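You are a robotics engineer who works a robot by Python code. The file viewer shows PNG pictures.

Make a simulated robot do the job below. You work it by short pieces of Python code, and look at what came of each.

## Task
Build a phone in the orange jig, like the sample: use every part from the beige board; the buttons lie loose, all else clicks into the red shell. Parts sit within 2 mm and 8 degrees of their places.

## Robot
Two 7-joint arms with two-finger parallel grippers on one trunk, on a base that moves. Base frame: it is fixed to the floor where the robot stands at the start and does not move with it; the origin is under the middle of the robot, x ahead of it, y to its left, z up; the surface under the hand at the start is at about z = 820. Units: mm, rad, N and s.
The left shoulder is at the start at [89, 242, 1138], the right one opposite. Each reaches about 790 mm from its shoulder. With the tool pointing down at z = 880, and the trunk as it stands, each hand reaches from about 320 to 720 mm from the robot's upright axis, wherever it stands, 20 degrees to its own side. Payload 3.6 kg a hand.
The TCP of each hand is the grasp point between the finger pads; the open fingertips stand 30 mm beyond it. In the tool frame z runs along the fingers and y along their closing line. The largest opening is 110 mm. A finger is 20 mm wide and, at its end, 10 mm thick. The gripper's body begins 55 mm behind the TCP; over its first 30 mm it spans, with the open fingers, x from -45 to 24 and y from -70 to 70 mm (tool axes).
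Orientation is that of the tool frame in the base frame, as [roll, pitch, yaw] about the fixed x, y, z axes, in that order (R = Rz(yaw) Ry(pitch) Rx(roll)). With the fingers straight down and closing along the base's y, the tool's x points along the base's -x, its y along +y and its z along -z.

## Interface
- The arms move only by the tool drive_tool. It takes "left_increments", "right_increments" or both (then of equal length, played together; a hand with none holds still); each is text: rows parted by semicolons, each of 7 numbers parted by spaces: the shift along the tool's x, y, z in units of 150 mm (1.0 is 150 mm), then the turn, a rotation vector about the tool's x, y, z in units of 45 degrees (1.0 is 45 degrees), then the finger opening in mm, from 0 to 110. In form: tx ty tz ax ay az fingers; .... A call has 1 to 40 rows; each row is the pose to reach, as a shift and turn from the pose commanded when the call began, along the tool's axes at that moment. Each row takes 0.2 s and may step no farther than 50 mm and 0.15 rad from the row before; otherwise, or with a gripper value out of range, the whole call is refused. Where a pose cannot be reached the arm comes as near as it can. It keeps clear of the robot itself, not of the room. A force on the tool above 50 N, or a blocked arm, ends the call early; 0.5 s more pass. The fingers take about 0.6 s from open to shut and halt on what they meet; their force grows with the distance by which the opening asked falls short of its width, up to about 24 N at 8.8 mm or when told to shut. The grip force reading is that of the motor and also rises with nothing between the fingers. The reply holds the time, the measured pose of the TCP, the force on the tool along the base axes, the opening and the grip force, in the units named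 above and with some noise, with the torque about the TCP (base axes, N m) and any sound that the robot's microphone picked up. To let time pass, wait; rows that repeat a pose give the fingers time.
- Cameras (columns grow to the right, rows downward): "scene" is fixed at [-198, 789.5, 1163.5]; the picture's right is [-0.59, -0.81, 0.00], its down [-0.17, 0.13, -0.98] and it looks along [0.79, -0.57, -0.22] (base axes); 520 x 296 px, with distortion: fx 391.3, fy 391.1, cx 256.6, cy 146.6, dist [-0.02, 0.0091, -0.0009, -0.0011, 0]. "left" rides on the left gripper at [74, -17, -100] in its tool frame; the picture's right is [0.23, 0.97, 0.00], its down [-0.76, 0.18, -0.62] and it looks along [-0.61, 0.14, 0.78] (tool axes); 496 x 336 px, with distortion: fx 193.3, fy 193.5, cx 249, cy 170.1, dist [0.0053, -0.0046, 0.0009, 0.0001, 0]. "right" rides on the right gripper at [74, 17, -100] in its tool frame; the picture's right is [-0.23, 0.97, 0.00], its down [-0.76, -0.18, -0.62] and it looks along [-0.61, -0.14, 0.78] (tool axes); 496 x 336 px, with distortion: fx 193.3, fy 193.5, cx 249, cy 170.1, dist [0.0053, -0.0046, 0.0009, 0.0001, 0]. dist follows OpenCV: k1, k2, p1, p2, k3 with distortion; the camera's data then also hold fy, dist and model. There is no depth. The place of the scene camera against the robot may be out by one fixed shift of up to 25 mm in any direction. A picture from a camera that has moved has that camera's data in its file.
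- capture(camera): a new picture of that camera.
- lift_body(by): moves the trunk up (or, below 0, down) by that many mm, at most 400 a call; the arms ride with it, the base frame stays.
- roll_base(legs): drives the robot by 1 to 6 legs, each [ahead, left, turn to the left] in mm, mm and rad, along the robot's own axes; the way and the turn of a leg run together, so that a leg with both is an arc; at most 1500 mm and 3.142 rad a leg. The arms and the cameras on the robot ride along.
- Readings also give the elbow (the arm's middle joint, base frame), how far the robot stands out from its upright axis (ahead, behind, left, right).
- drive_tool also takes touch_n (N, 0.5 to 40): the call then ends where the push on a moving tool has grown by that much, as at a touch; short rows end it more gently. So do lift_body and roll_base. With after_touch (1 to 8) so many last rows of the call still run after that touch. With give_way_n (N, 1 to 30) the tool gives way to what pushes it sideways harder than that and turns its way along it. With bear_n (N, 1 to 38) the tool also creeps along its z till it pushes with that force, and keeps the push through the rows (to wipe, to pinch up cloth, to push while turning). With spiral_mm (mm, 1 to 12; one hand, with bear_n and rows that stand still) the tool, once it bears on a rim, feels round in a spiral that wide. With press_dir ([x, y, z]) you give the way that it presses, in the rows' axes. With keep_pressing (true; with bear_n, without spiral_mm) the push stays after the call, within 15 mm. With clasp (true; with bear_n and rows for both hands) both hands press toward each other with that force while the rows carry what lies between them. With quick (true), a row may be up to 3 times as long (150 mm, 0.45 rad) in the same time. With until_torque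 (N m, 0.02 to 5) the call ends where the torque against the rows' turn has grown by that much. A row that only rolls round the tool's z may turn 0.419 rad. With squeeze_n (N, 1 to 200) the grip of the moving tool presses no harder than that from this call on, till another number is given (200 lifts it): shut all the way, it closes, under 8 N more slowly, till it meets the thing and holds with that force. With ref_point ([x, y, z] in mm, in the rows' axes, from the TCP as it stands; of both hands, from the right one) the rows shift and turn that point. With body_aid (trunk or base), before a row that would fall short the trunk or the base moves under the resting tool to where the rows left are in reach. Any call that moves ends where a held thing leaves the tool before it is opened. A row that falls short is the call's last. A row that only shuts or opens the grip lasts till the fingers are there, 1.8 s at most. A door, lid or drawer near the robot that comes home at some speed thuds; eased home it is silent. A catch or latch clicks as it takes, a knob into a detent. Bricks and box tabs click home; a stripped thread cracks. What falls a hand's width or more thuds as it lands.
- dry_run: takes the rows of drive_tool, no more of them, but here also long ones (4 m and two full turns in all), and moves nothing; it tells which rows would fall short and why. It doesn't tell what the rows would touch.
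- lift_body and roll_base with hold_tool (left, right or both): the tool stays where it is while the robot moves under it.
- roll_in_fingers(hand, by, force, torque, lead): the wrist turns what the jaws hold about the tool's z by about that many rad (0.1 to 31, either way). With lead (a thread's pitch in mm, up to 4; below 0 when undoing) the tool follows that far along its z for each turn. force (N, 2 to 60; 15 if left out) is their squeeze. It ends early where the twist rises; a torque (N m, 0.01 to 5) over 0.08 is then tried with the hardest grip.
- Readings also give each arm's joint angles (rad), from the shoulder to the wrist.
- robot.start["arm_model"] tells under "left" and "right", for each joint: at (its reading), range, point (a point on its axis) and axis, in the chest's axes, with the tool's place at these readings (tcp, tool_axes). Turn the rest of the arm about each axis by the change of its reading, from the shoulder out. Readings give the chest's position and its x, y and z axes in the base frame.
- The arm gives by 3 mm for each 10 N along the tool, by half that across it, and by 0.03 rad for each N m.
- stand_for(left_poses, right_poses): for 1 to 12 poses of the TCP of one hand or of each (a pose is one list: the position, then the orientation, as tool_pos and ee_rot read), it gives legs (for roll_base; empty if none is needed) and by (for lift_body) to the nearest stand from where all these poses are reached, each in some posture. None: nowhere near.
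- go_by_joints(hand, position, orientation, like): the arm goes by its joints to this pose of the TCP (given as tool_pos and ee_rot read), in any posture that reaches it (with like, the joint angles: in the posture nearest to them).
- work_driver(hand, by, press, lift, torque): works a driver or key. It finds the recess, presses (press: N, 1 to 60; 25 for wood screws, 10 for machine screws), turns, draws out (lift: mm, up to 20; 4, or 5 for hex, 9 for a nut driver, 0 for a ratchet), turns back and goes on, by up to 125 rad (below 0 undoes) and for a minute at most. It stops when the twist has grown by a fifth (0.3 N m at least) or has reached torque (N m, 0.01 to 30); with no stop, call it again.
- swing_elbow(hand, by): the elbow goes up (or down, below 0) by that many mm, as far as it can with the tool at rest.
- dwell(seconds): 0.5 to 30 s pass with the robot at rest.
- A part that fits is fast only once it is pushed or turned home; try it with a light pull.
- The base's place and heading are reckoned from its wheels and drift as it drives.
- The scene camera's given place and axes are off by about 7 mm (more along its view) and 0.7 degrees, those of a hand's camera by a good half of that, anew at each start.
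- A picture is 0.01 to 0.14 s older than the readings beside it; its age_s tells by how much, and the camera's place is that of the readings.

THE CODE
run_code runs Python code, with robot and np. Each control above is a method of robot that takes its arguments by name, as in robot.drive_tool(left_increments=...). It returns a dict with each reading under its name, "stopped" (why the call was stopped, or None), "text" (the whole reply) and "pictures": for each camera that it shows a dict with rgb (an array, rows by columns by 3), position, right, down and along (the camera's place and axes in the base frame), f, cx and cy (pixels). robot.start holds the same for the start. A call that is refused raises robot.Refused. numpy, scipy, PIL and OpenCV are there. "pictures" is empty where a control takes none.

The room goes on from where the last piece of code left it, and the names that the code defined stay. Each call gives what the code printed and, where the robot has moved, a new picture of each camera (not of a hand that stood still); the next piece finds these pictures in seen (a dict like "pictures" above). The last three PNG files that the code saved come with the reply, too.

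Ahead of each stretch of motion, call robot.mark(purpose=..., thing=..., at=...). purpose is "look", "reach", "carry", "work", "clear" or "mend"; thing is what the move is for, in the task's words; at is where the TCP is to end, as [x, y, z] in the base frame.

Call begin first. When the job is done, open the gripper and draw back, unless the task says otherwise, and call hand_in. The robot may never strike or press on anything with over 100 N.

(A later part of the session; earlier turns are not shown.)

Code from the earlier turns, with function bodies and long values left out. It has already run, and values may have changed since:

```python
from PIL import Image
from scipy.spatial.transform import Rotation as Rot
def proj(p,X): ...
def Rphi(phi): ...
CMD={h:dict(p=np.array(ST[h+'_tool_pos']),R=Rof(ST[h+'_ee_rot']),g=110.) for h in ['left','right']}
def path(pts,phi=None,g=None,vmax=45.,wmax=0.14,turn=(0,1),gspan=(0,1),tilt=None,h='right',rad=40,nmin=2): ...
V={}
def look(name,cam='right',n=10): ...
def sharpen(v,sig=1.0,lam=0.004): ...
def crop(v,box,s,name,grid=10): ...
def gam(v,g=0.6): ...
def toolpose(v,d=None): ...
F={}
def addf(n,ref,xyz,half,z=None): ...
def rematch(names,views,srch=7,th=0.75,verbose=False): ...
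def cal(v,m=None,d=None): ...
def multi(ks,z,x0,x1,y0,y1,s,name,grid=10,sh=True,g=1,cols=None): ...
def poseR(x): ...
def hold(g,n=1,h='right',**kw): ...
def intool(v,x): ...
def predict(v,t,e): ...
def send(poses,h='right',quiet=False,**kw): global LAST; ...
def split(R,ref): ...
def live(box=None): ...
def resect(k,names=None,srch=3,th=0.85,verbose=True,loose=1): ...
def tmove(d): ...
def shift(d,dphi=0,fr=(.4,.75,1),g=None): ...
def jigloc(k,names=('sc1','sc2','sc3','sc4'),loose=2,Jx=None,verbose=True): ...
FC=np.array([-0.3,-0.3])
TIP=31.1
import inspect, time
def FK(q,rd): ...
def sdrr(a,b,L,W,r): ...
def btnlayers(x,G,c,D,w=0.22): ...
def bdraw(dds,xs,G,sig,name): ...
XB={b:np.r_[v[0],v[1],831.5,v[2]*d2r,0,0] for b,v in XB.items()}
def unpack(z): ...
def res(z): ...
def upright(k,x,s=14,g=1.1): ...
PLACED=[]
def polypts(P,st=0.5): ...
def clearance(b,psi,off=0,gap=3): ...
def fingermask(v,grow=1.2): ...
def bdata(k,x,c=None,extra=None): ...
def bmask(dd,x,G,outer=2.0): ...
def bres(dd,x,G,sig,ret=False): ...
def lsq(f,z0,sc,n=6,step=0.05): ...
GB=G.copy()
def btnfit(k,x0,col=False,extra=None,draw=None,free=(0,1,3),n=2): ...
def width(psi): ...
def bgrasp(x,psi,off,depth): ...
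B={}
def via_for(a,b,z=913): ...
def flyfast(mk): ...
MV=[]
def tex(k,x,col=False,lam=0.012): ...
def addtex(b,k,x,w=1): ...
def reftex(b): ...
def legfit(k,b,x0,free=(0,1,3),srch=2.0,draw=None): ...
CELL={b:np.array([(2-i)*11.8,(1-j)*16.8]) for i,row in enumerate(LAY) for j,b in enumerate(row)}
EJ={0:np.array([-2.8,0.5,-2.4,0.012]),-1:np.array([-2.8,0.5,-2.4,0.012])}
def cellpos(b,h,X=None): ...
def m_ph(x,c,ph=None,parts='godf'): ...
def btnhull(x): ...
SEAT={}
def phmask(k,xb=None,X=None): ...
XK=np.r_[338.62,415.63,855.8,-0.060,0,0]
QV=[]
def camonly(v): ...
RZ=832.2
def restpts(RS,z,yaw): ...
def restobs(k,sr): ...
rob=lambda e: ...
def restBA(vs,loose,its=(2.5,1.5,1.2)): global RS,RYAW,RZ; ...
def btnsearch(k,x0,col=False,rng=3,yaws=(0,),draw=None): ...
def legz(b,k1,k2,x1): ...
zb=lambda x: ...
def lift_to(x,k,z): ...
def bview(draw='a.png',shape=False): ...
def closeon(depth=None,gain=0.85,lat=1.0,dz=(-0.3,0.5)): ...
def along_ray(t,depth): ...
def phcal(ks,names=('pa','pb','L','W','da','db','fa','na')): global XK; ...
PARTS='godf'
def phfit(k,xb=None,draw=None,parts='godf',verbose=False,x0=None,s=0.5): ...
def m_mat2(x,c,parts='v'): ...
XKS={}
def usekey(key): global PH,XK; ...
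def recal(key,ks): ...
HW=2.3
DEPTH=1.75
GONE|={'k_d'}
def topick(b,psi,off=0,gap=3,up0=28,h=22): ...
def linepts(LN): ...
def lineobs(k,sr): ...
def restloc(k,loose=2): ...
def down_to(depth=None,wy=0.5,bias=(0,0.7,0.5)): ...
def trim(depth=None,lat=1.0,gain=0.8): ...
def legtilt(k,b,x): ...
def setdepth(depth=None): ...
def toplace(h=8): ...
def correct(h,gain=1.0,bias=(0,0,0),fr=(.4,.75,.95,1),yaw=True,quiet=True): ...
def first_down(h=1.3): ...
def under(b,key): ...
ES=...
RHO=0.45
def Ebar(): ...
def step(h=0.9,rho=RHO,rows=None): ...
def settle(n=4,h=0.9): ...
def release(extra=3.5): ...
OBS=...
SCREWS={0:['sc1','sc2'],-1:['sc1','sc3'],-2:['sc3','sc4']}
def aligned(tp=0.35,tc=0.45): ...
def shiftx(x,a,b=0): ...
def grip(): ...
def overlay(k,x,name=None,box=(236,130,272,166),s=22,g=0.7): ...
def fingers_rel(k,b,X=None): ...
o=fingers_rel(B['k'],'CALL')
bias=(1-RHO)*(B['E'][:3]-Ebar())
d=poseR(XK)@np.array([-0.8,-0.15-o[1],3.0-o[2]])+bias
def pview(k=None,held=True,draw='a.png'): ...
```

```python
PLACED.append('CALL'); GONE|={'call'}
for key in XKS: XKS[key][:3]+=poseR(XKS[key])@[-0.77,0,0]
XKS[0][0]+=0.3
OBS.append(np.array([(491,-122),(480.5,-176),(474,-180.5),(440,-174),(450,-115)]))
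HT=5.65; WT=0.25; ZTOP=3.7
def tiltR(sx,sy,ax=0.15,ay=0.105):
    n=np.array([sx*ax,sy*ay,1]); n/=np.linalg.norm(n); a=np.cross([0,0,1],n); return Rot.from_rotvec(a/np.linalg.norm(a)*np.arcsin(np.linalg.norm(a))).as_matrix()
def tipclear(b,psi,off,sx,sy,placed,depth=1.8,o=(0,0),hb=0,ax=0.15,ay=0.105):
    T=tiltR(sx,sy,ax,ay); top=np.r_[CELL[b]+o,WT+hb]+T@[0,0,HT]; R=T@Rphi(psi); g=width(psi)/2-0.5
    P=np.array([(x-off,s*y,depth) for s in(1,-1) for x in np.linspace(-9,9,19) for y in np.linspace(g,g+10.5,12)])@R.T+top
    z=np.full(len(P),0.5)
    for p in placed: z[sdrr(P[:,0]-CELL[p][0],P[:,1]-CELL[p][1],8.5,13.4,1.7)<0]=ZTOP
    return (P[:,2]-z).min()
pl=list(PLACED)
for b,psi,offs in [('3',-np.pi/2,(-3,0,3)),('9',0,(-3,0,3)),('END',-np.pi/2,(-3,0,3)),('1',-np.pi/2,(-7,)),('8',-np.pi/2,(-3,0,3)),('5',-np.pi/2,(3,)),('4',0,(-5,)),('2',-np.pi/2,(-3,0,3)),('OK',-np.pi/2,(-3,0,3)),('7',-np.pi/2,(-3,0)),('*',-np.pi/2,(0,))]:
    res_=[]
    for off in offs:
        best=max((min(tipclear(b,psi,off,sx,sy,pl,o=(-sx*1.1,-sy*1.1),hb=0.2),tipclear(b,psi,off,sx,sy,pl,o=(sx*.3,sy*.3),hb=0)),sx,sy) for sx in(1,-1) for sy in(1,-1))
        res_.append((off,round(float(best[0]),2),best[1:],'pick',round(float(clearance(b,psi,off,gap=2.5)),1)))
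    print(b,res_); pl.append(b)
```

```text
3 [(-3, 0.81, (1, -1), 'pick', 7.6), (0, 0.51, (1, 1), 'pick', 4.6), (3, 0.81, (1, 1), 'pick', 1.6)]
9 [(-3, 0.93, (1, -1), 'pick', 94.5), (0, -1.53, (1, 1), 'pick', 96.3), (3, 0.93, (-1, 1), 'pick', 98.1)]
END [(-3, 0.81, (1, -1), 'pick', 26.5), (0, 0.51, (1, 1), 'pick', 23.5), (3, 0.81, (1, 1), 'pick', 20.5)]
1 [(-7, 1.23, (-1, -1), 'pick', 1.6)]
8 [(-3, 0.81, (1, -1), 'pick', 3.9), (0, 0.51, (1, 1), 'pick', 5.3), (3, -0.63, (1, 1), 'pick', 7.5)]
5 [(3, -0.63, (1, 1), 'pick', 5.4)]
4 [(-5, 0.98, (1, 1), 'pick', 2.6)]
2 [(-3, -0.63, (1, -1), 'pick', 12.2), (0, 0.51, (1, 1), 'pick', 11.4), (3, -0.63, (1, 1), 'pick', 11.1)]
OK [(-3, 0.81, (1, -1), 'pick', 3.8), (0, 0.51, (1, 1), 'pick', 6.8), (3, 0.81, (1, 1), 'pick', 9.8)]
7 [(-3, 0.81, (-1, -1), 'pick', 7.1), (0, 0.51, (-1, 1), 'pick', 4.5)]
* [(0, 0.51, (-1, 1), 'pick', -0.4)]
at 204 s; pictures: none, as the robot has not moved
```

```python
def basepos(x): return x[:3]-HT*poseR(x)[:,2]
def seatpose(b,X): return np.r_[X[:3]+poseR(X)@np.r_[CELL[b],ZTOP],X[3],0,0]
def pview(k=None,held=True,draw=None):
    b=B['b']
    if k is None:
        B['n']+=1; k='q%s_%d'%(b,B['n']); v=look(k,n=30); jigloc(k,SCREWS[B['key']],verbose=False)
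    v=V[k]; B['k']=k
    x0=predict(v,B['th'],B['eh']) if held else seatpose(b,XK)
    X=phfit(k,x0,draw,PARTS,s=0.8)
    if not held: x0=seatpose(b,X)
    x=legfit(k,b,x0,srch=1.0 if held else 2.5,draw='s.png'); ncc=legfit.ncc; t,e=intool(v,x); ax=4 if abs(np.cos(B['psi']))>.5 else 5; th=legtilt(k,b,x)[1]-x0[ax]
    if held:
        slip=t-B['th']; x=x0.copy()
        if abs(slip[0])>0.2: x[:3]+=toolpose(v)[1][:,0]*slip[0]
        x[:3]-=toolpose(v)[1][:,1]*(B['th'][1]-FC[1])*0.7
    o=poseR(X).T@(basepos(x)-X[:3])-np.r_[CELL[b],WT]; dy=(x[3]-X[3]+np.pi)%(2*np.pi)-np.pi
    B.update(xb=x,X=X,o=o,dy=dy,tilt=th); QV.append((k,B['key'],x.copy(),list(PLACED)))
    c=CMD['right']; p,R=toolpose(v); E=np.r_[p-c['p']-(X[:3]-XK[:3]),split(R,c['phi'])[0]-c['phi']]; B['E']=E; MV.append((b,k,c['p'].copy(),E,o.copy(),v['rd']['right_joint angles']))
    print(k,'base offset',o.round(2),'yaw %.3f tilt %.2f'%(dy,th),'| ncc %.2f'%ncc,('slip '+str(slip[:2].round(2))) if held else '','| mat',(X[:4]-XK[:4]).round(2),'E',E.round(2),'F',v['rd']['right_force'])
    return v
OFF0=1.1
def toplace(h=7,s=None):
    b=B['b']; key=int(round(B['psi']/(np.pi/2))); B['key']=key; usekey(key); E=EJ[key].copy(); E[:3]=np.mean(ES[key][-20:],0); B['hold']=B['k']; B['th']=B['t'].copy(); B['eh']=B['e'].copy()
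    B['eh'][0]=-B['psi']+0.3*((B['eh'][0]+B['psi']+np.pi)%(2*np.pi)-np.pi); B['eh'][1:]=0; off=B['t'][0]-FC[0]
    opts=sorted([(round(min(tipclear(b,B['psi'],off,sx,sy,PLACED,B['depth'],o=(-sx*1.1,-sy*1.1),hb=0.2),tipclear(b,B['psi'],off,sx,sy,PLACED,B['depth'],o=(sx*.3,sy*.3),hb=0)),2),sx,sy) for sx in(1,-1) for sy in(1,-1)],reverse=True)
    print([(float(a),x_,y_) for a,x_,y_ in opts]); B['s']=np.array(opts[0][1:] if s is None else s)
    RK=poseR(XK); T=RK@tiltR(*B['s'])@RK.T; ph=XK[3]+B['psi']
    top=XK[:3]+RK@np.r_[CELL[b]-OFF0*B['s'],WT+h]+T@[0,0,HT]; pt=top-T@Rphi(ph)@B['t']-E[:3]; p=CMD['right']['p']
    robot.mark(purpose='carry',thing='button '+b,at=(pt+E[:3]-[0,0,h]).round(1).tolist())
    pts=[p+[0,0,38]]+via_for(p,pt,z=915)+[pt+[0,0,20],pt]
    r=flyfast(lambda w:path(pts,phi=ph-E[3],turn=(0.08,0.9),wmax=w,rad=45,tilt=Rot.from_matrix(T).as_rotvec()))
    return pview(draw='a.png')
def moves(targets,rho=RHO,yaw=False,keep=True):
    """rows that take the held key's base to the given offsets from its cell"""
    c=CMD['right']; bias=(1-rho)*(B['E'][:3]-Ebar()); RK=poseR(B['X']); dy=-B['dy'] if yaw and abs(B['dy'])>0.012 else 0
    Q=Rot.from_euler('z',dy).as_matrix(); c['phi_t']=c['phi']+dy; p=toolpose(V[B['k']])[0]; base=basepos(B['xb']); rows=[]
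    for t in targets: rows.append((c['p']+(base+Q@(p-base)-p)+RK@(np.array(t)-B['o'])+bias,Q@c['R'],c['g']))
    print('  move',(rows[-1][0]-c['p']).round(2),'turn %.3f'%dy); r=send(rows,quiet=True)
    if r['stopped']: print(r['stopped'])
    v=pview()
    if keep: B.setdefault('Es',[]).append(B['E'][:3]); ES[B['key']].append(B['E'][:3])
    return v
def hover(h=2.3):
    t=np.r_[-OFF0*B['s'],h]; o=B['o']; return moves([o+(t-o)*[.7,.7,.5],o+(t-o)*[1,1,.9],t],yaw=True)
def slidein(over=0.45,h=0.1):
    a=np.r_[-OFF0*B['s'],h+0.2]; z=np.r_[over*B['s'],h-0.2]; return moves([a,a+(z-a)*.25,a+(z-a)*.7,z],keep=False)
def release(extra=3.3):
    b=B['b']; c=CMD['right']; robot.mark(purpose='clear',thing='button '+b,at=c['p'].round(1).tolist()); o0=B['o'].copy()
    r=hold(width(B['psi'])+extra,n=1)
    v=pview(held=False); SEAT[b]=(B['o'].copy(),B['dy'],B['tilt'],o0)
    a=crop(gam(sharpen(v,0.75,0.005),0.7),(205,100,305,180),9,None,grid=0); uv=proj(cal(B['k']),B['xb'][:3]); Image.fromarray(np.hstack([a,overlay(B['k'],B['xb'],box=tuple(np.r_[uv-18,uv+18].round()),s=20)])).save('b.png'); return v
ES[-2]+= [np.array([-1.6,-2.2,-1.4])]
EB=np.array([-3.5,-1.3,0.8])
v=topick('3',-np.pi/2,off=-1,gap=3)
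```

```text
t=208.2 pos [477.4, -207.3, 884.9] cmd [ 481.8 -205.3  882.9] phi 67.0 zaxis [ 0.0019 -0.0073] F [-0.5, 0.4, -0.3] M [0.01, 0.0, 0.0] open 15.2 grip 0.0 q [1.1, 1.48, -1.06, 1.74, -2.18, 1.71, 1.8]
restloc k3_1 [23, 34] [ 0.5   1.24 -0.64] [-0.0001 -0.     -0.0004] sd [0.25 0.12 0.3 ] tool [ 477.77 -205.83  884.23]
  ncc 0.94 3 [ 479.76 -205.14  832.37   -3.5 ] was [ 479.11 -205.48  832.37   -3.54] | in tool [-1.43 -1.   20.76] yaw err 0.048 E [-4.1 -0.6  1.3]
at 208 s; pictures: scene, right, a.png, b.png
```

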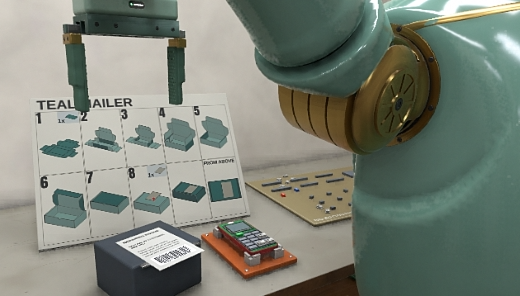

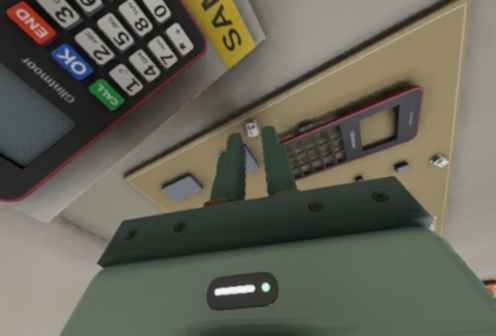

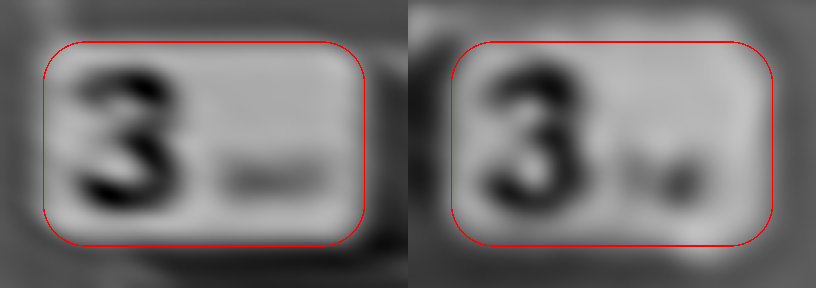

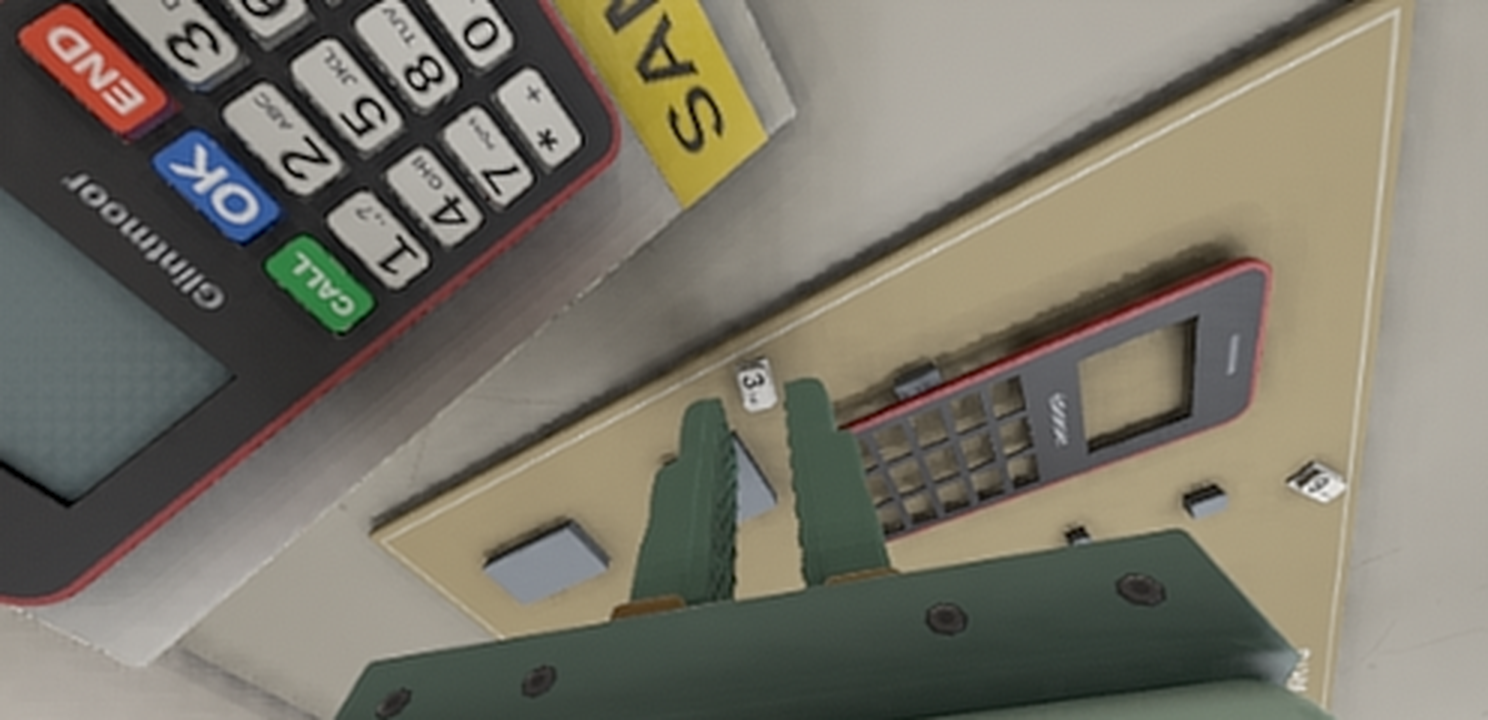

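```python
EBS=[np.array(e) for e in[(-3.1,-1.6,0.1),(-4.1,-0.7,0.8),(-4.9,-1.6,2),(-4.7,-1,1.2),(-4.4,-1.3,0.1),(-4.3,-1.8,1.3),(-3.8,-1.6,0.7),(-4.2,-1.1,0.3)]]
def Enow(): return toolpose(V[B['k']])[0]-CMD['right']['p']
def EBbar():
    g=np.mean(EBS[-12:],0); loc=B.get('Eb',[]); return (3*g+np.sum(loc,0))/(3+len(loc)) if loc else g
def noteE(): E=Enow(); B.setdefault('Eb',[]).append(E); EBS.append(E)
def down_to(depth=None,wy=0.5):
    b=B['b']; x=B['x'].copy(); x[3]=wy*x[3]+(1-wy)*XB[b][3]; XB[b]=x
    pg,ph=bgrasp(x,B['psi'],B['off'],DEPTH if depth is None else depth); c=CMD['right']; p,R=toolpose(V[B['k']])
    r=send(shift(pg-p+0.7*(Enow()-EBbar()),ph-split(R,c['phi'])[0],fr=(.35,.7,.92,1)),quiet=True); v=bview(); noteE(); print('F',r['right_force'],r['stopped']); return v
def ready(lat=1.5,lo=1.35,hi=2.3):
    t=B['t']-np.r_[FC,TIP]; return abs(t[1])<lat and lo<-t[2]<hi
def trim(depth=None):
    t=B['t']-np.r_[FC,TIP]; D=DEPTH if depth is None else depth; c=CMD['right']; d=np.array([0,t[1],t[2]+D]); ex=t[0]-B['off']
    if abs(ex)>1.5: d[0]=0.7*ex
    p=tmove(d)+(1-RHO)*(Enow()-EBbar()); XB[B['b']][:2]=B['x'][:2]; print('trim',(p-c['p']).round(2))
    r=send([(p,c['R'],c['g'])],quiet=True); v=bview(); noteE(); print('F',r['right_force'],r['stopped']); return v
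v=down_to(); print(ready())
```

```text
restloc k3_2 [14, 33] [ 0.32  2.02 -0.43] [ 0.0003  0.0005 -0.0011] sd [0.28 0.11 0.3 ] tool [ 479.52 -206.57  862.  ]
  ncc 0.92 3 [ 479.58 -205.11  832.37   -3.53] was [ 479.76 -205.14  832.37   -3.52] | in tool [-1.28  0.88 -1.48] yaw err -0.008 E [-3.6 -1.4  1.2]
F [-1.0, 0.0, -0.7] None
True
at 209 s; pictures: scene, right, a.png
```

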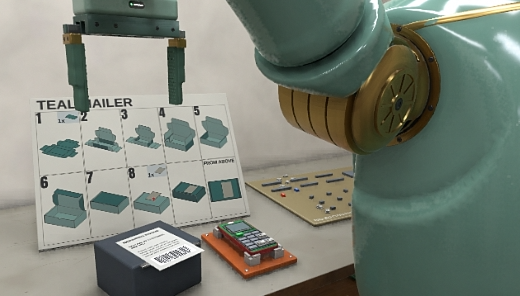

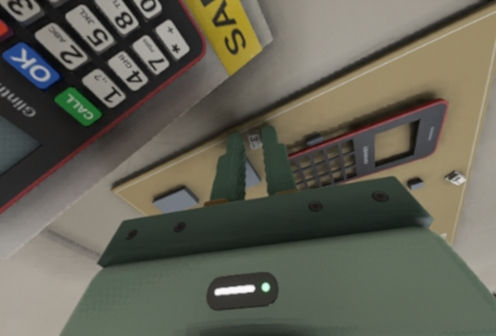

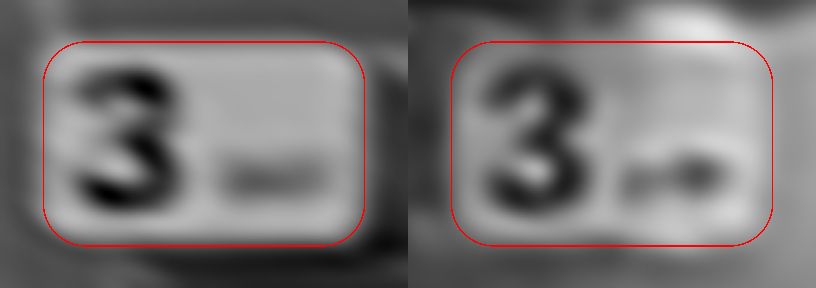

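```python
DEPTH=1.9
v=trim()
if ready(lo=1.45,hi=2.5): v=grip()
```

```text
trim [-0.61  0.28 -0.26]
restloc k3_3 [14, 33] [ 0.27  1.96 -0.28] [ 0.0002  0.0002 -0.0012] sd [0.29 0.11 0.31] tool [ 479.77 -206.78  861.76]
  ncc 0.92 3 [ 479.57 -205.11  832.37   -3.53] was [ 479.58 -205.11  832.37   -3.52] | in tool [-1.38  1.21 -1.72] yaw err -0.012 E [-2.8 -1.9  1.3]
F [0.6, 0.8, 0.2] None
t=210.5 pos [477.9, -208.9, 861.2] cmd [ 482.5 -204.8  860.5] phi 68.4 zaxis [ 0.0021 -0.0073] F [0.0, -0.2, 0.2] M [0.01, 0.02, -0.04] open 7.5 grip 6.9 q [1.06, 1.46, -1.08, 1.71, -2.17, 1.64, 1.81]
    ['right_mean force: [-0.2, -0.23, 0.0]']
restloc k3_4 [11, 32] [ 0.48  2.07 -0.91] [-0.0001  0.0006 -0.0009] sd [0.34 0.15 0.39] tool [ 479.29 -206.77  861.05]
  ncc 0.87 3 [ 480.64 -205.19  832.37   -3.51] was [ 479.57 -205.11  832.37   -3.53] | in tool [-1.86 -0.26 -2.43] yaw err 0.008 E [-3.2 -1.9  0.6]
tool moved [-0.48  0.01 -0.71] along-pad change -0.48 (same depth -0.90) tilt before 0.170 after 0.107
at 211 s; pictures: scene, right, a.png, b.png
```

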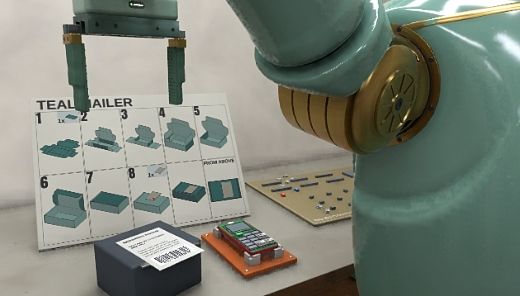

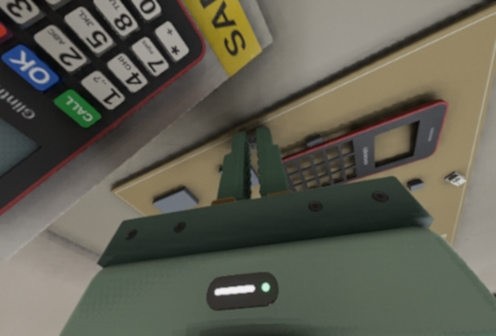

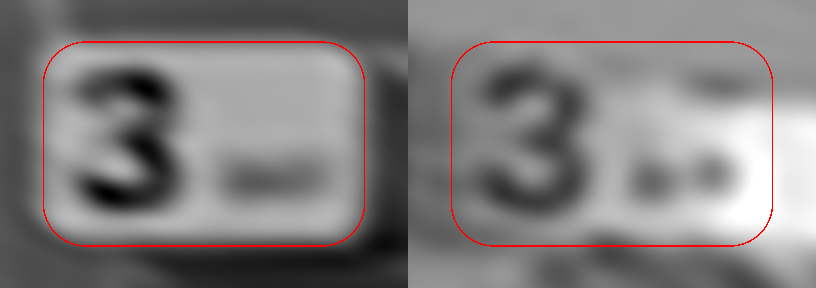

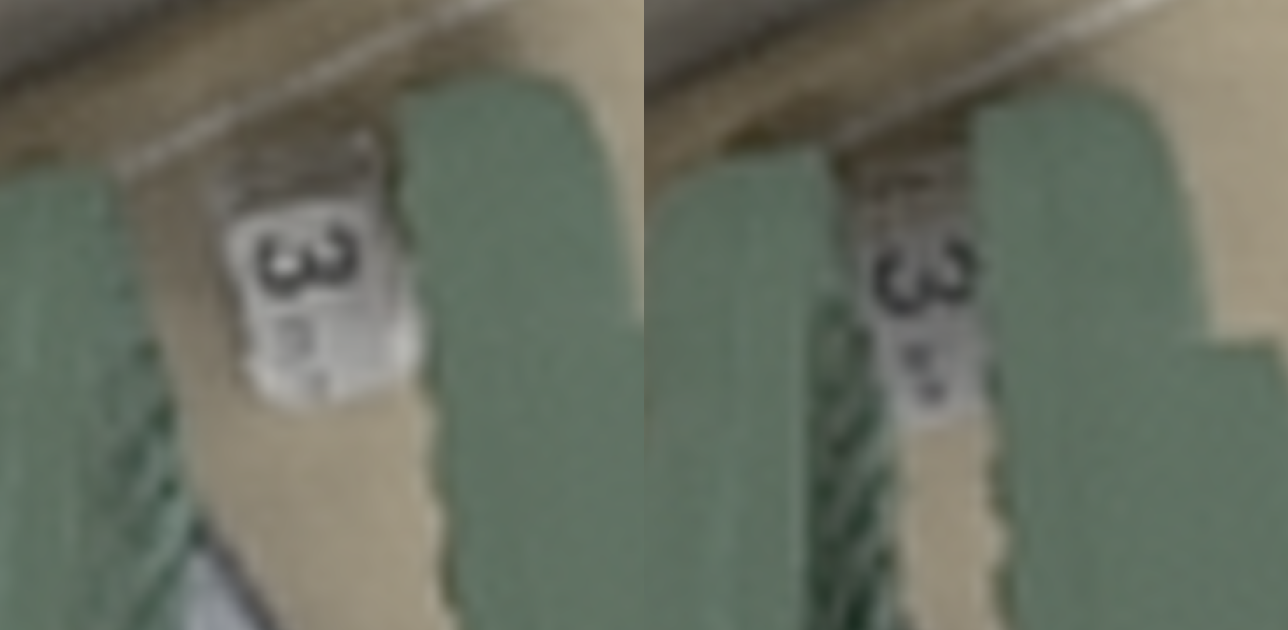

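```python
setdepth(2.2); GONE|={'k3'}
v=toplace()
```

```text
depth 2.20 in tool [-1.99 -0.29 -2.2 ]
[(0.32, 1, -1), (-0.09, 1, 1), (-2.78, -1, 1), (-2.78, -1, -1)]
t=216.8 pos [349.5, 397.3, 898.0] cmd [354.  396.8 899.2] phi -94.5 zaxis [-0.1399  0.1099] F [0.7, -0.5, 0.4] M [-0.01, 0.03, -0.01] open 7.5 grip 6.3 q [1.57, -0.01, -1.57, 1.7, -2.19, 1.76, -0.24]
q3_5 base offset [-3.03  1.27  7.63] yaw 0.006 tilt 0.10 | ncc 0.81 slip [-0.05 -0.09] | mat [ 0.59 -0.12  0.53  0.  ] E [-3.63  0.01 -1.32  0.  ] F [0.7, -0.5, 0.4]
at 217 s; pictures: scene, right, a.png, s.png
```

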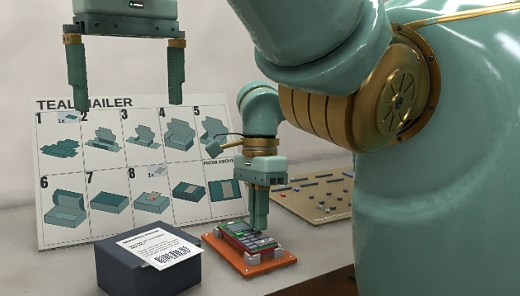

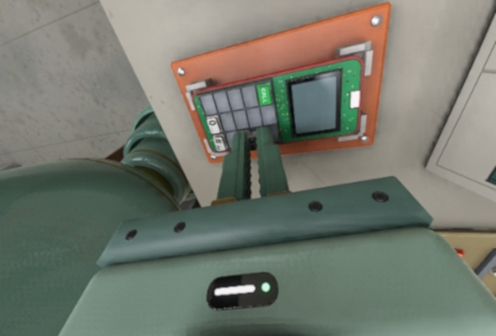

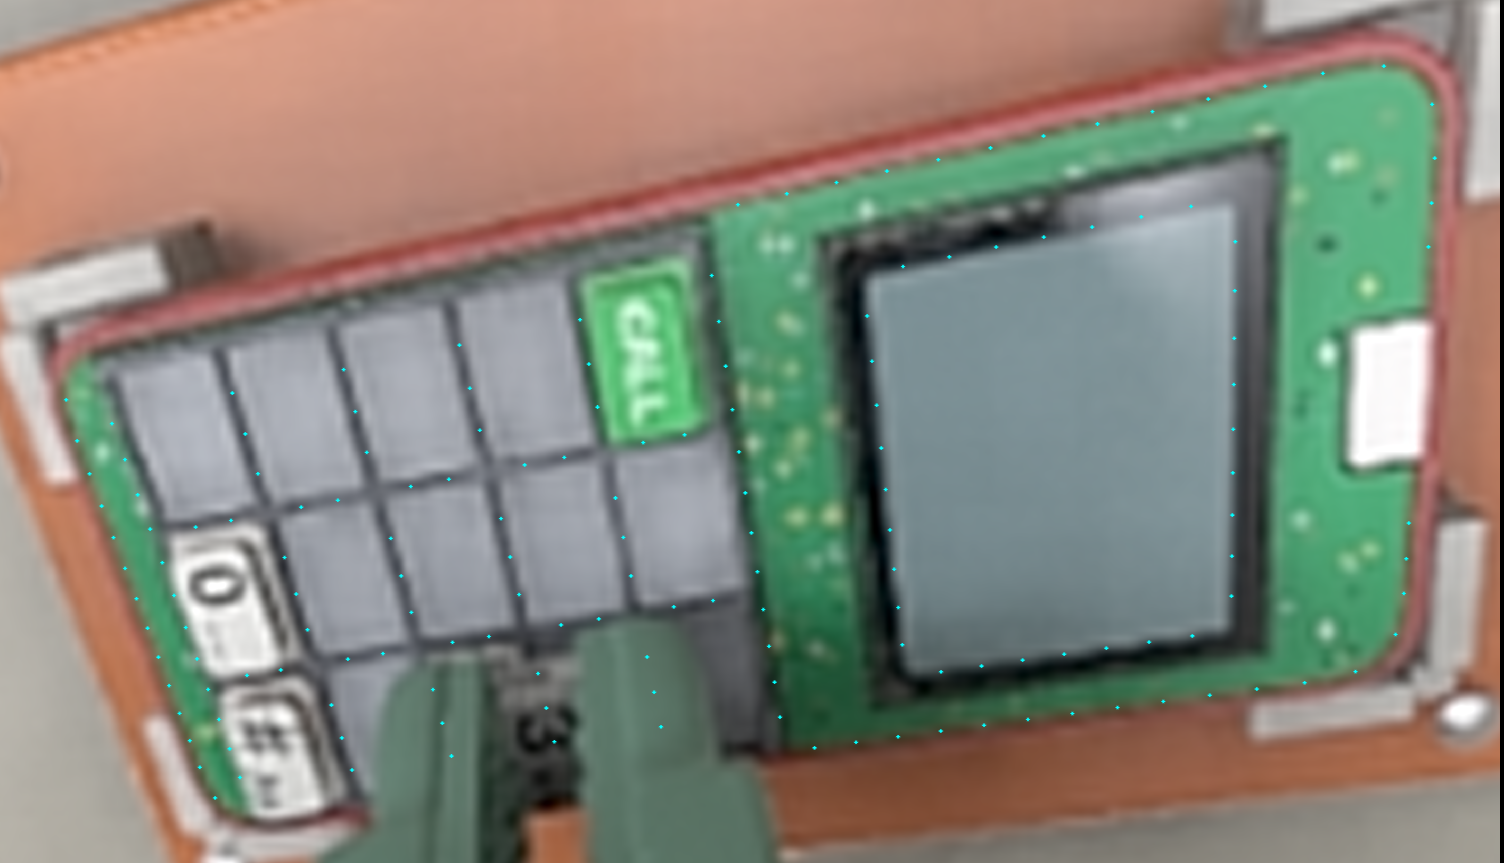

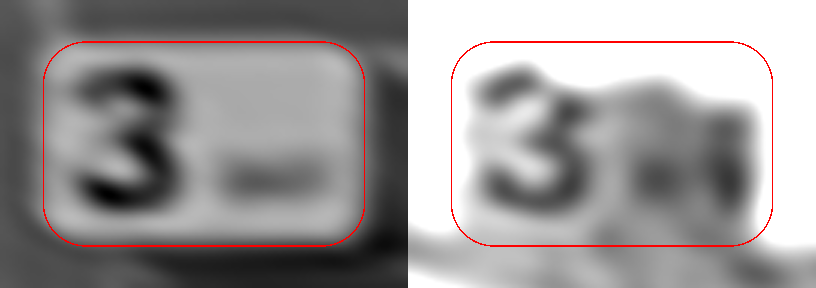

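```python
k=B['k']
for parts in('g','o','d','f','godf'): print(parts,(phfit(k,B['xb'],None,parts,s=1)[:4]-XK[:4]).round(3))
for b in ('0','CALL'):
    x=legfit(k,b,seatpose(b,B['X']),srch=1.0); print(b,(poseR(B['X']).T@(x[:3]-seatpose(b,B['X'])[:3])).round(2),round(x[3]-XK[3],3),round(legfit.ncc,2))
v=hover()
```

```text
g [ 0.181 -0.218  0.058 -0.   ]
o [ 0.675 -0.005  0.412  0.002]
d [ 0.638 -0.339 -0.044 -0.001]
f [ 1.017 -0.067  0.159  0.001]
godf [ 0.584 -0.123  0.526  0.003]
0 [ 0.07  0.54 -0.  ] -0.062 0.93
CALL [-0.04 -0.05  0.  ] 0.016 0.86
  move [ 0.77 -0.05 -4.96] turn 0.000
q3_6 base offset [-1.47  0.35  3.22] yaw 0.005 tilt 0.09 | ncc 0.82 slip [-0.05 -0.08] | mat [ 0.65 -0.04  0.52  0.  ] E [-2.91 -1.01 -0.77  0.  ] F [0.0, -0.1, 0.0]
at 218 s; pictures: scene, right, s.png
```

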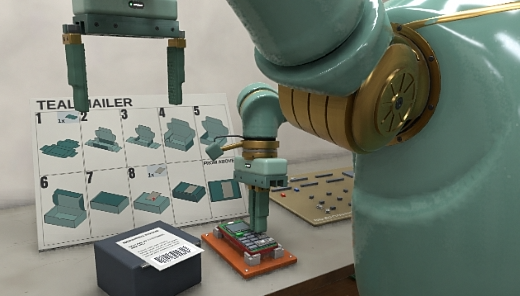

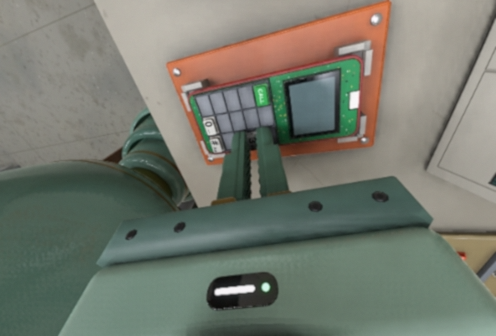

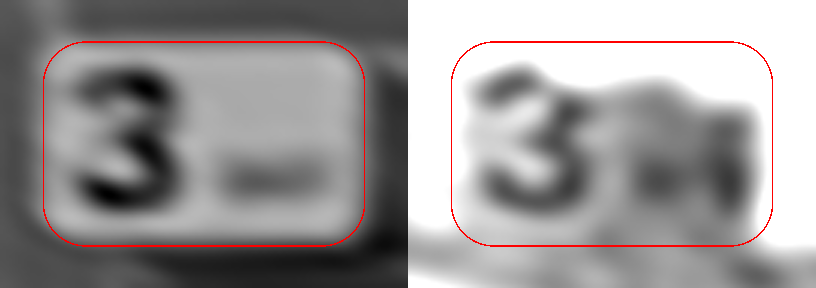

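```python
B['Es'].append(B['E'][:3])
v=slidein(h=-0.1)
uv=proj(cal(B['k']),B['xb'][:3]); overlay(B['k'],B['xb'],'b.png',box=tuple(np.r_[uv-22,uv+22].round()),s=18);
```

```text
move [ 1.44 -1.11 -3.15] turn 0.000
q3_7 base offset [ 0.25 -0.47 -0.25] yaw 0.004 tilt 0.07 | ncc 0.84 slip [-0.08 -0.07] | mat [ 0.78 -0.28  0.5   0.01] E [-2.65 -0.85 -1.1   0.  ] F [-0.2, 0.2, -1.0]
at 219 s; pictures: scene, right, s.png, b.png
```

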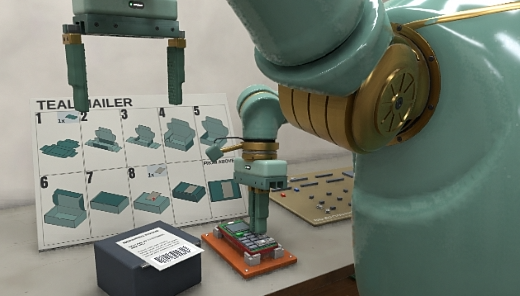

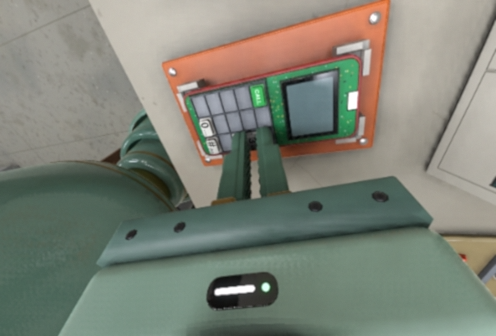

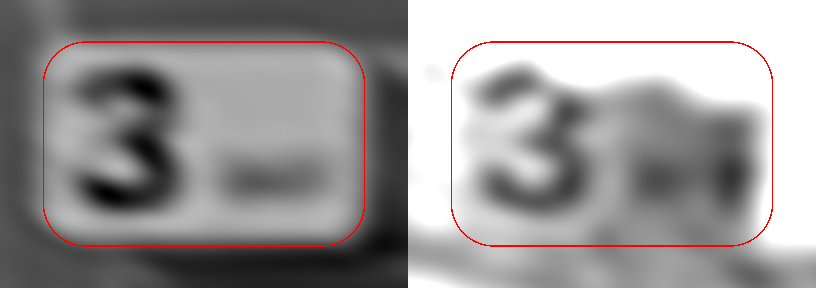

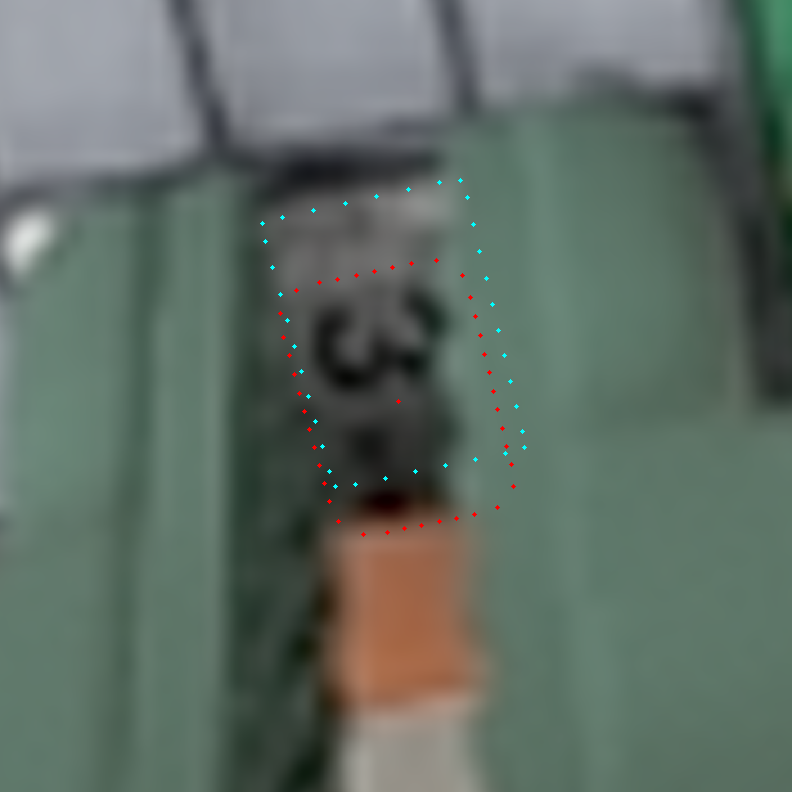

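```python
v=release()
```

```text
t=219.4 pos [352.2, 395.1, 890.1] cmd [356.2 395.7 891. ] phi -94.5 zaxis [-0.1418  0.1102] F [0.1, 0.2, 0.3] M [0.0, 0.02, -0.02] open 11.5 grip 0.1 q [1.54, -0.0, -1.56, 1.7, -2.22, 1.76, -0.25]
    ['right_mean force: [0.08, 0.08, -0.28]']
q3_8 base offset [-0.72  0.27 -2.2 ] yaw 0.005 tilt 0.15 | ncc 0.91  | mat [ 0.87 -0.18  0.58  0.  ] E [-2.4  -1.36 -0.88  0.  ] F [0.1, 0.2, 0.3]
at 219 s; pictures: scene, right, s.png, b.png
```

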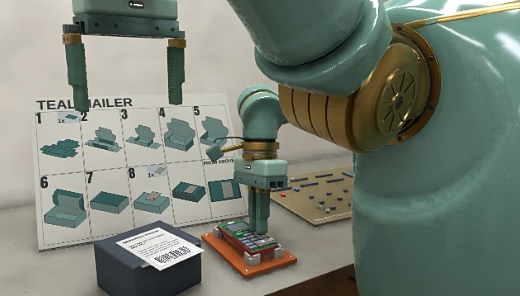

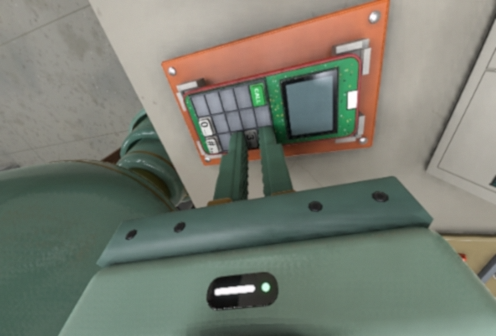

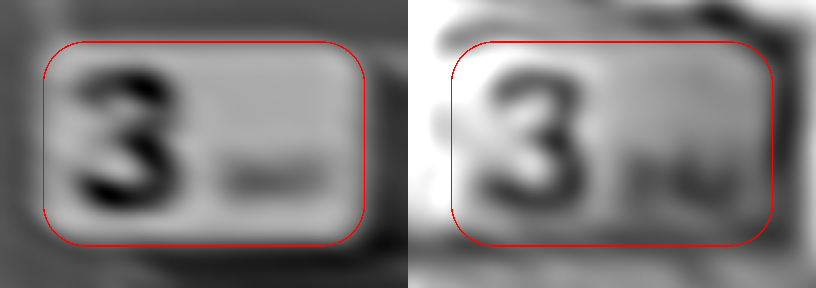

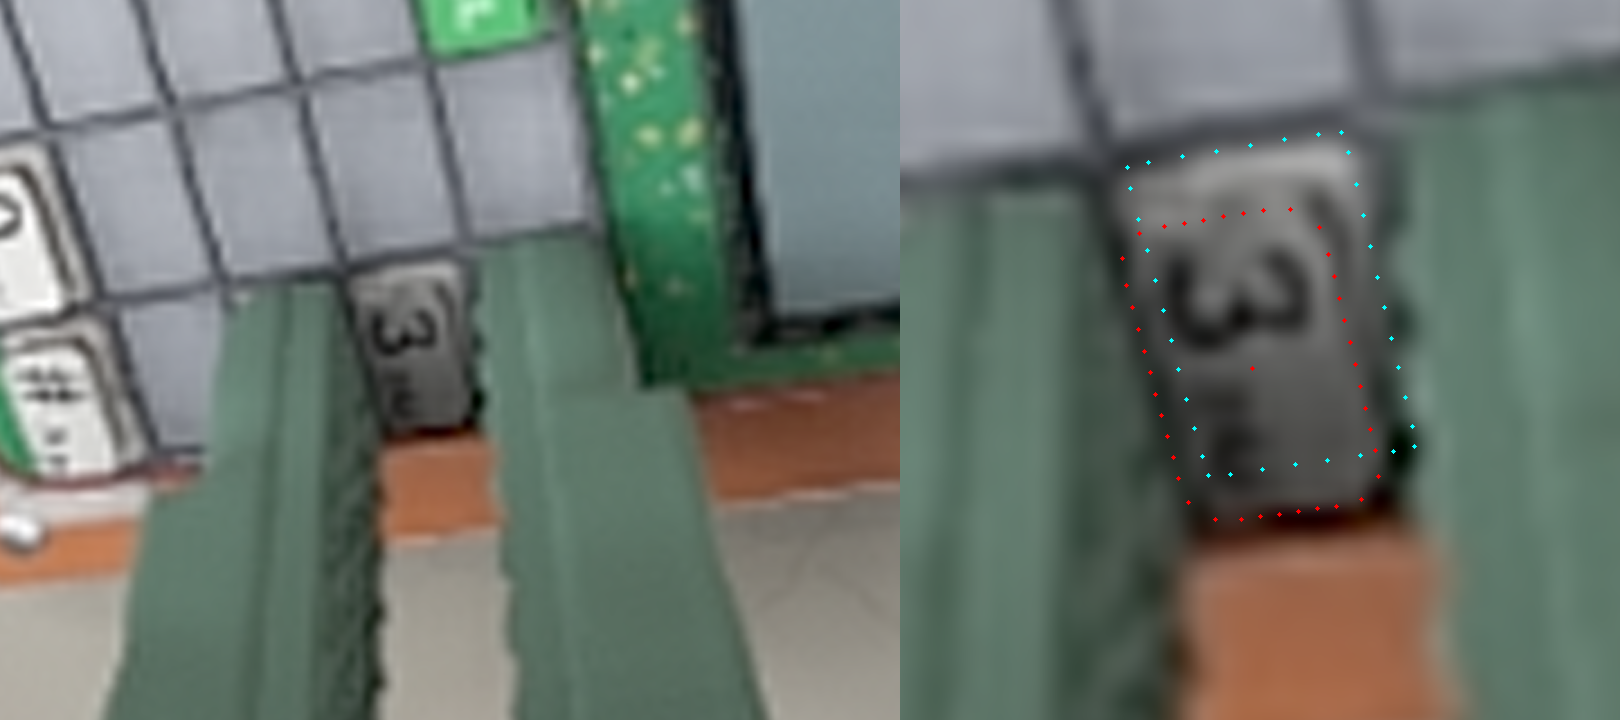

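```python
PLACED.append('3')
v=topick('9',0,off=-3,h=18)
v=down_to(); print(ready(lo=1.45,hi=2.4))
```

```text
t=222.6 pos [345.1, -61.7, 878.4] cmd [351.1 -59.  878.6] phi -151.8 zaxis [ 0.0018 -0.0054] F [0.1, 0.6, -0.2] M [0.0, 0.01, 0.0] open 19.6 grip 0.1 q [1.4, 1.59, -1.53, 2.48, -2.32, 1.65, 0.03]
resect k9_1 2 [ 0.97  0.12 -0.36] [-0.0009 -0.0005 -0.0025] rms 0.1 tool [345.37 -61.47 877.67]
  ncc 0.94 9 [344.31 -61.42 832.17  -2.63] was [344.53 -61.6  832.17  -2.65] | in tool [-0.57 -0.56 14.4 ] yaw err 0.024 E [-5.7 -2.5 -0.9]
resect k9_2 1 [ 0.72  0.3  -0.1 ] [-0.0001 -0.0002 -0.0007] rms 0.03 tool [348.41 -59.08 861.32]
  ncc 0.95 9 [344.72 -61.47 832.17  -2.64] was [344.31 -61.42 832.17  -2.64] | in tool [-4.07  0.39 -1.94] yaw err -0.001 E [-3.4 -0.7  0.3]
F [-0.6, 0.0, 0.7] None
True
at 224 s; pictures: scene, right, b.png, a.png
```

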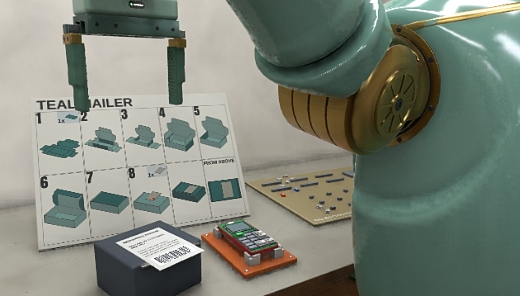

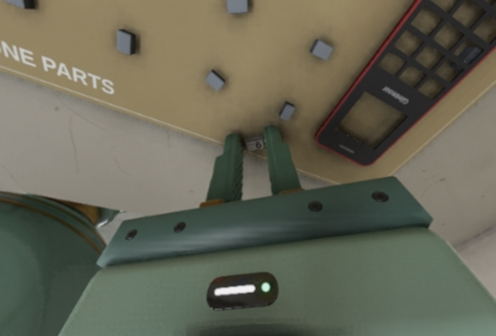

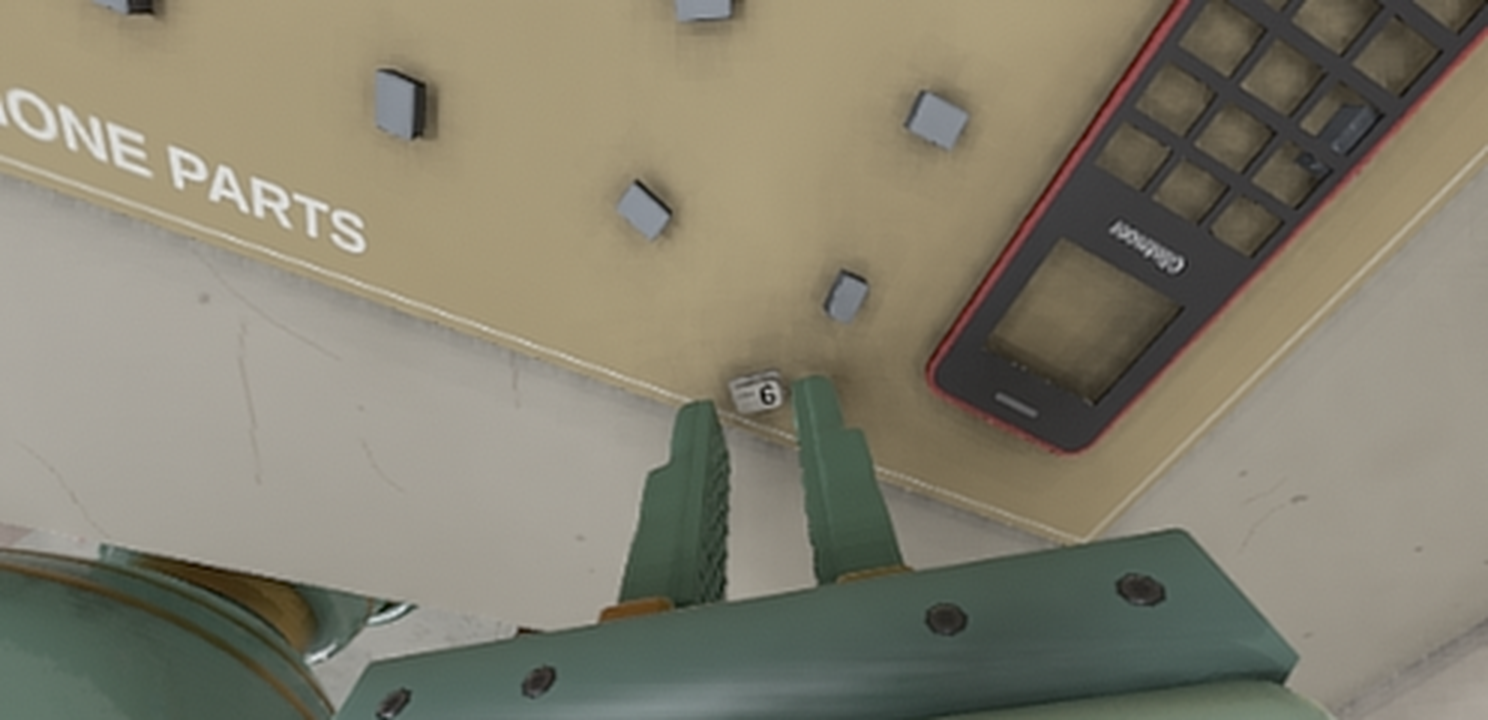

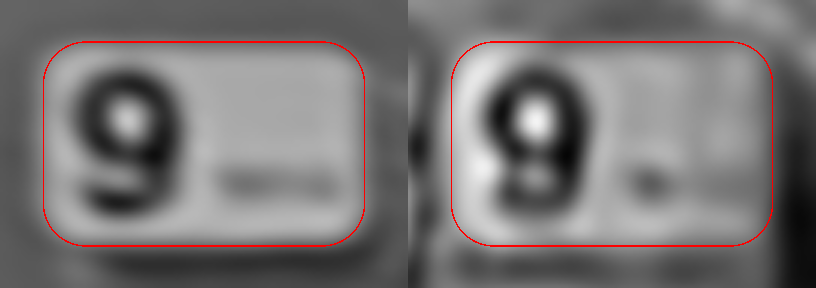

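```python
# small blocks: tops at the rests' height; take their places from the # views and this one
multi(['k#_1','k9_1','k9_2'],RZ,335,445,-110,60,3.4,'b.png',grid=10,g=0.8)
for k in('k9_1','k9_2'):
    resect(k,live((-300,300)),loose=2,th=0.7); print([n for n in F if k in F[n]['obs']]); x=legfit(k,'9',XB['9']); print(x.round(2),intool(V[k],x)[0]-np.r_[FC,TIP],camonly(V[k]).round(1),V[k]['rd']['right_tool_pos'],FK(V[k]['rd']['right_joint angles'],V[k]['rd'])[0].round(1))
for k in('k#_1','k#_2','k#_3'): print(k,toolpose(V[k])[0].round(1),camonly(V[k]).round(1),V[k]['rd']['right_tool_pos'],FK(V[k]['rd']['right_joint angles'],V[k]['rd'])[0].round(1))
```

```text
resect k9_1 4 [ 1.5  -0.47  0.42] [-0.0008 -0.001  -0.0001] rms 0.43 tool [345.9  -62.06 878.46]
['b4', 'b5', 't3', 't5']
[344.48 -62.15 832.17  -2.63   0.     0.  ] [-0.97473481 -0.62604463 15.18679089] [343.7 -61.5 877.7] [345.1, -61.7, 878.4] [343.7 -61.5 878.2]
resect k9_2 3 [ 1.07 -0.18  0.41] [ 0.0004 -0.0004  0.0009] rms 0.2 tool [348.76 -59.57 861.83]
['b4', 't3', 't5']
[344.79 -62.06 832.17  -2.64   0.     0.  ] [-4.37086842  0.34657731 -1.43431051] [347.8 -59.7 860.7] [347.6, -59.1, 862.1] [346.8 -59.3 861.7]
k#_1 [352.5 -11.5 883.5] [352.4 -11.3 883.4] [351.7, -10.2, 883.1] [351.2 -10.8 884.8]
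k#_2 [347.2 -13.  861.7] [346.3 -13.7 861.1] [347.0, -12.9, 862.2] [344.7 -12.4 862.7]
k#_3 [346.5 -11.3 860.1] [345.1 -11.6 860.8] [345.5, -10.7, 859.8] [344.7 -11.2 861.4]
at 224 s; pictures: b.png
```

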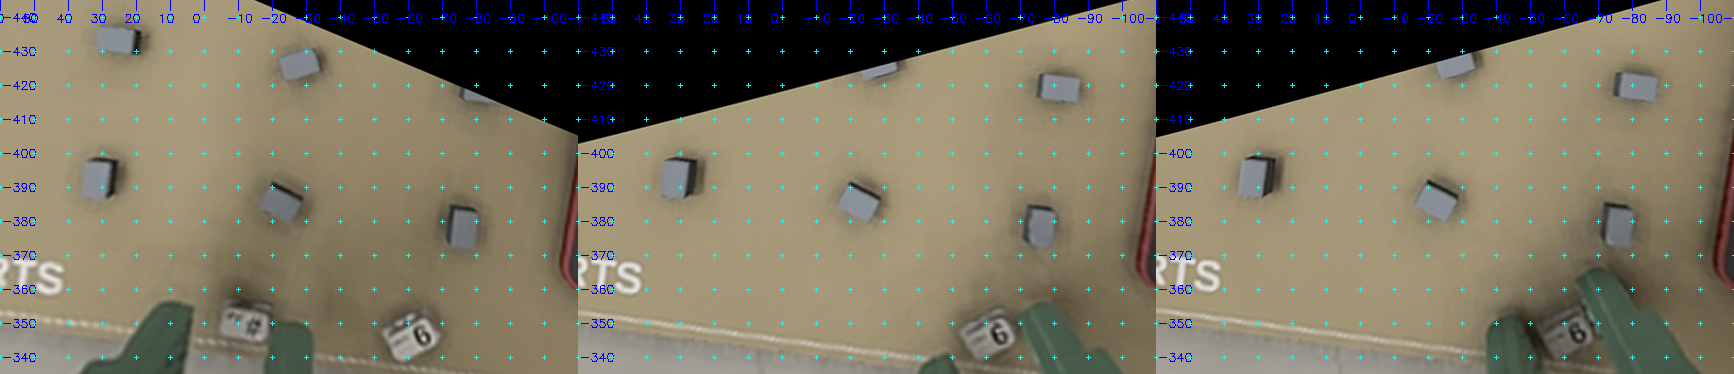

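```python
GONE|={'b4','b5','k6'}
for n,(x_,y_) in {'n1':(392.5,31),'n2':(385.5,-22.5),'n3':(378.5,-75.5),'n4':(426.5,-28)}.items(): addf(n,'k#_1',[x_,y_,833.3],7.5)
addf('n5','k#_1',[360,55,826.4],9); addf('n6','k#_1',[364,85,826.4],9)
rematch(['n1','n2','n3','n4','n5','n6'],['k#_1','k#_2','k#_3'],srch=2,verbose=True)
for k in('k9_1','k9_2'):
    V[k]['d']=np.zeros(6); resect(k,[n for n in F if n[0]=='n' and len(n)==2],loose=2,th=0.8); print([n for n in F if k in F[n]['obs']]); x=legfit(k,'9',XB['9']); print(x.round(2),intool(V[k],x)[0]-np.r_[FC,TIP])
B['x']=x; B['t'],B['e']=intool(V['k9_2'],x)
```

```text
n1 k#_2 0.99 [ 0.1 -0.1] | n1 k#_3 0.99 [-0.  -0.2] | n2 k#_2 0.98 [ 0.2 -0.1] | n2 k#_3 0.96 [ 0.1 -0.1] | n3 k#_2 0.97 [-0. -0.] | n3 k#_3 0.99 [0.  0.1] | n5 k#_2 0.99 [ 0.1 -0. ] | n5 k#_3 0.99 [-0. -0.] | n6 k#_2 0.99 [ 0.1 -0. ] | n6 k#_3 0.99 [-0.  -0.1] | resect k9_1 5 [ 0.84  0.18 -0.23] [-0.0001 -0.0004 -0.0019] rms 0.13 tool [345.24 -61.41 877.8 ]
['b4', 'b5', 't3', 't5', 'n1', 'n2', 'n3', 'n5', 'n6']
[344.12 -61.35 832.17  -2.63   0.     0.  ] [-0.63457351 -0.56991947 14.52919177]
resect k9_2 5 [0.27 0.25 0.26] [ 0.0005 -0.0007 -0.0017] rms 0.18 tool [347.96 -59.14 861.67]
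['b4', 't3', 't5', 'n1', 'n2', 'n3', 'n5', 'n6']
[344.08 -61.58 832.17  -2.64   0.     0.  ] [-4.27618113  0.36019667 -1.59177537]
at 224 s; pictures: none, as the robot has not moved
```

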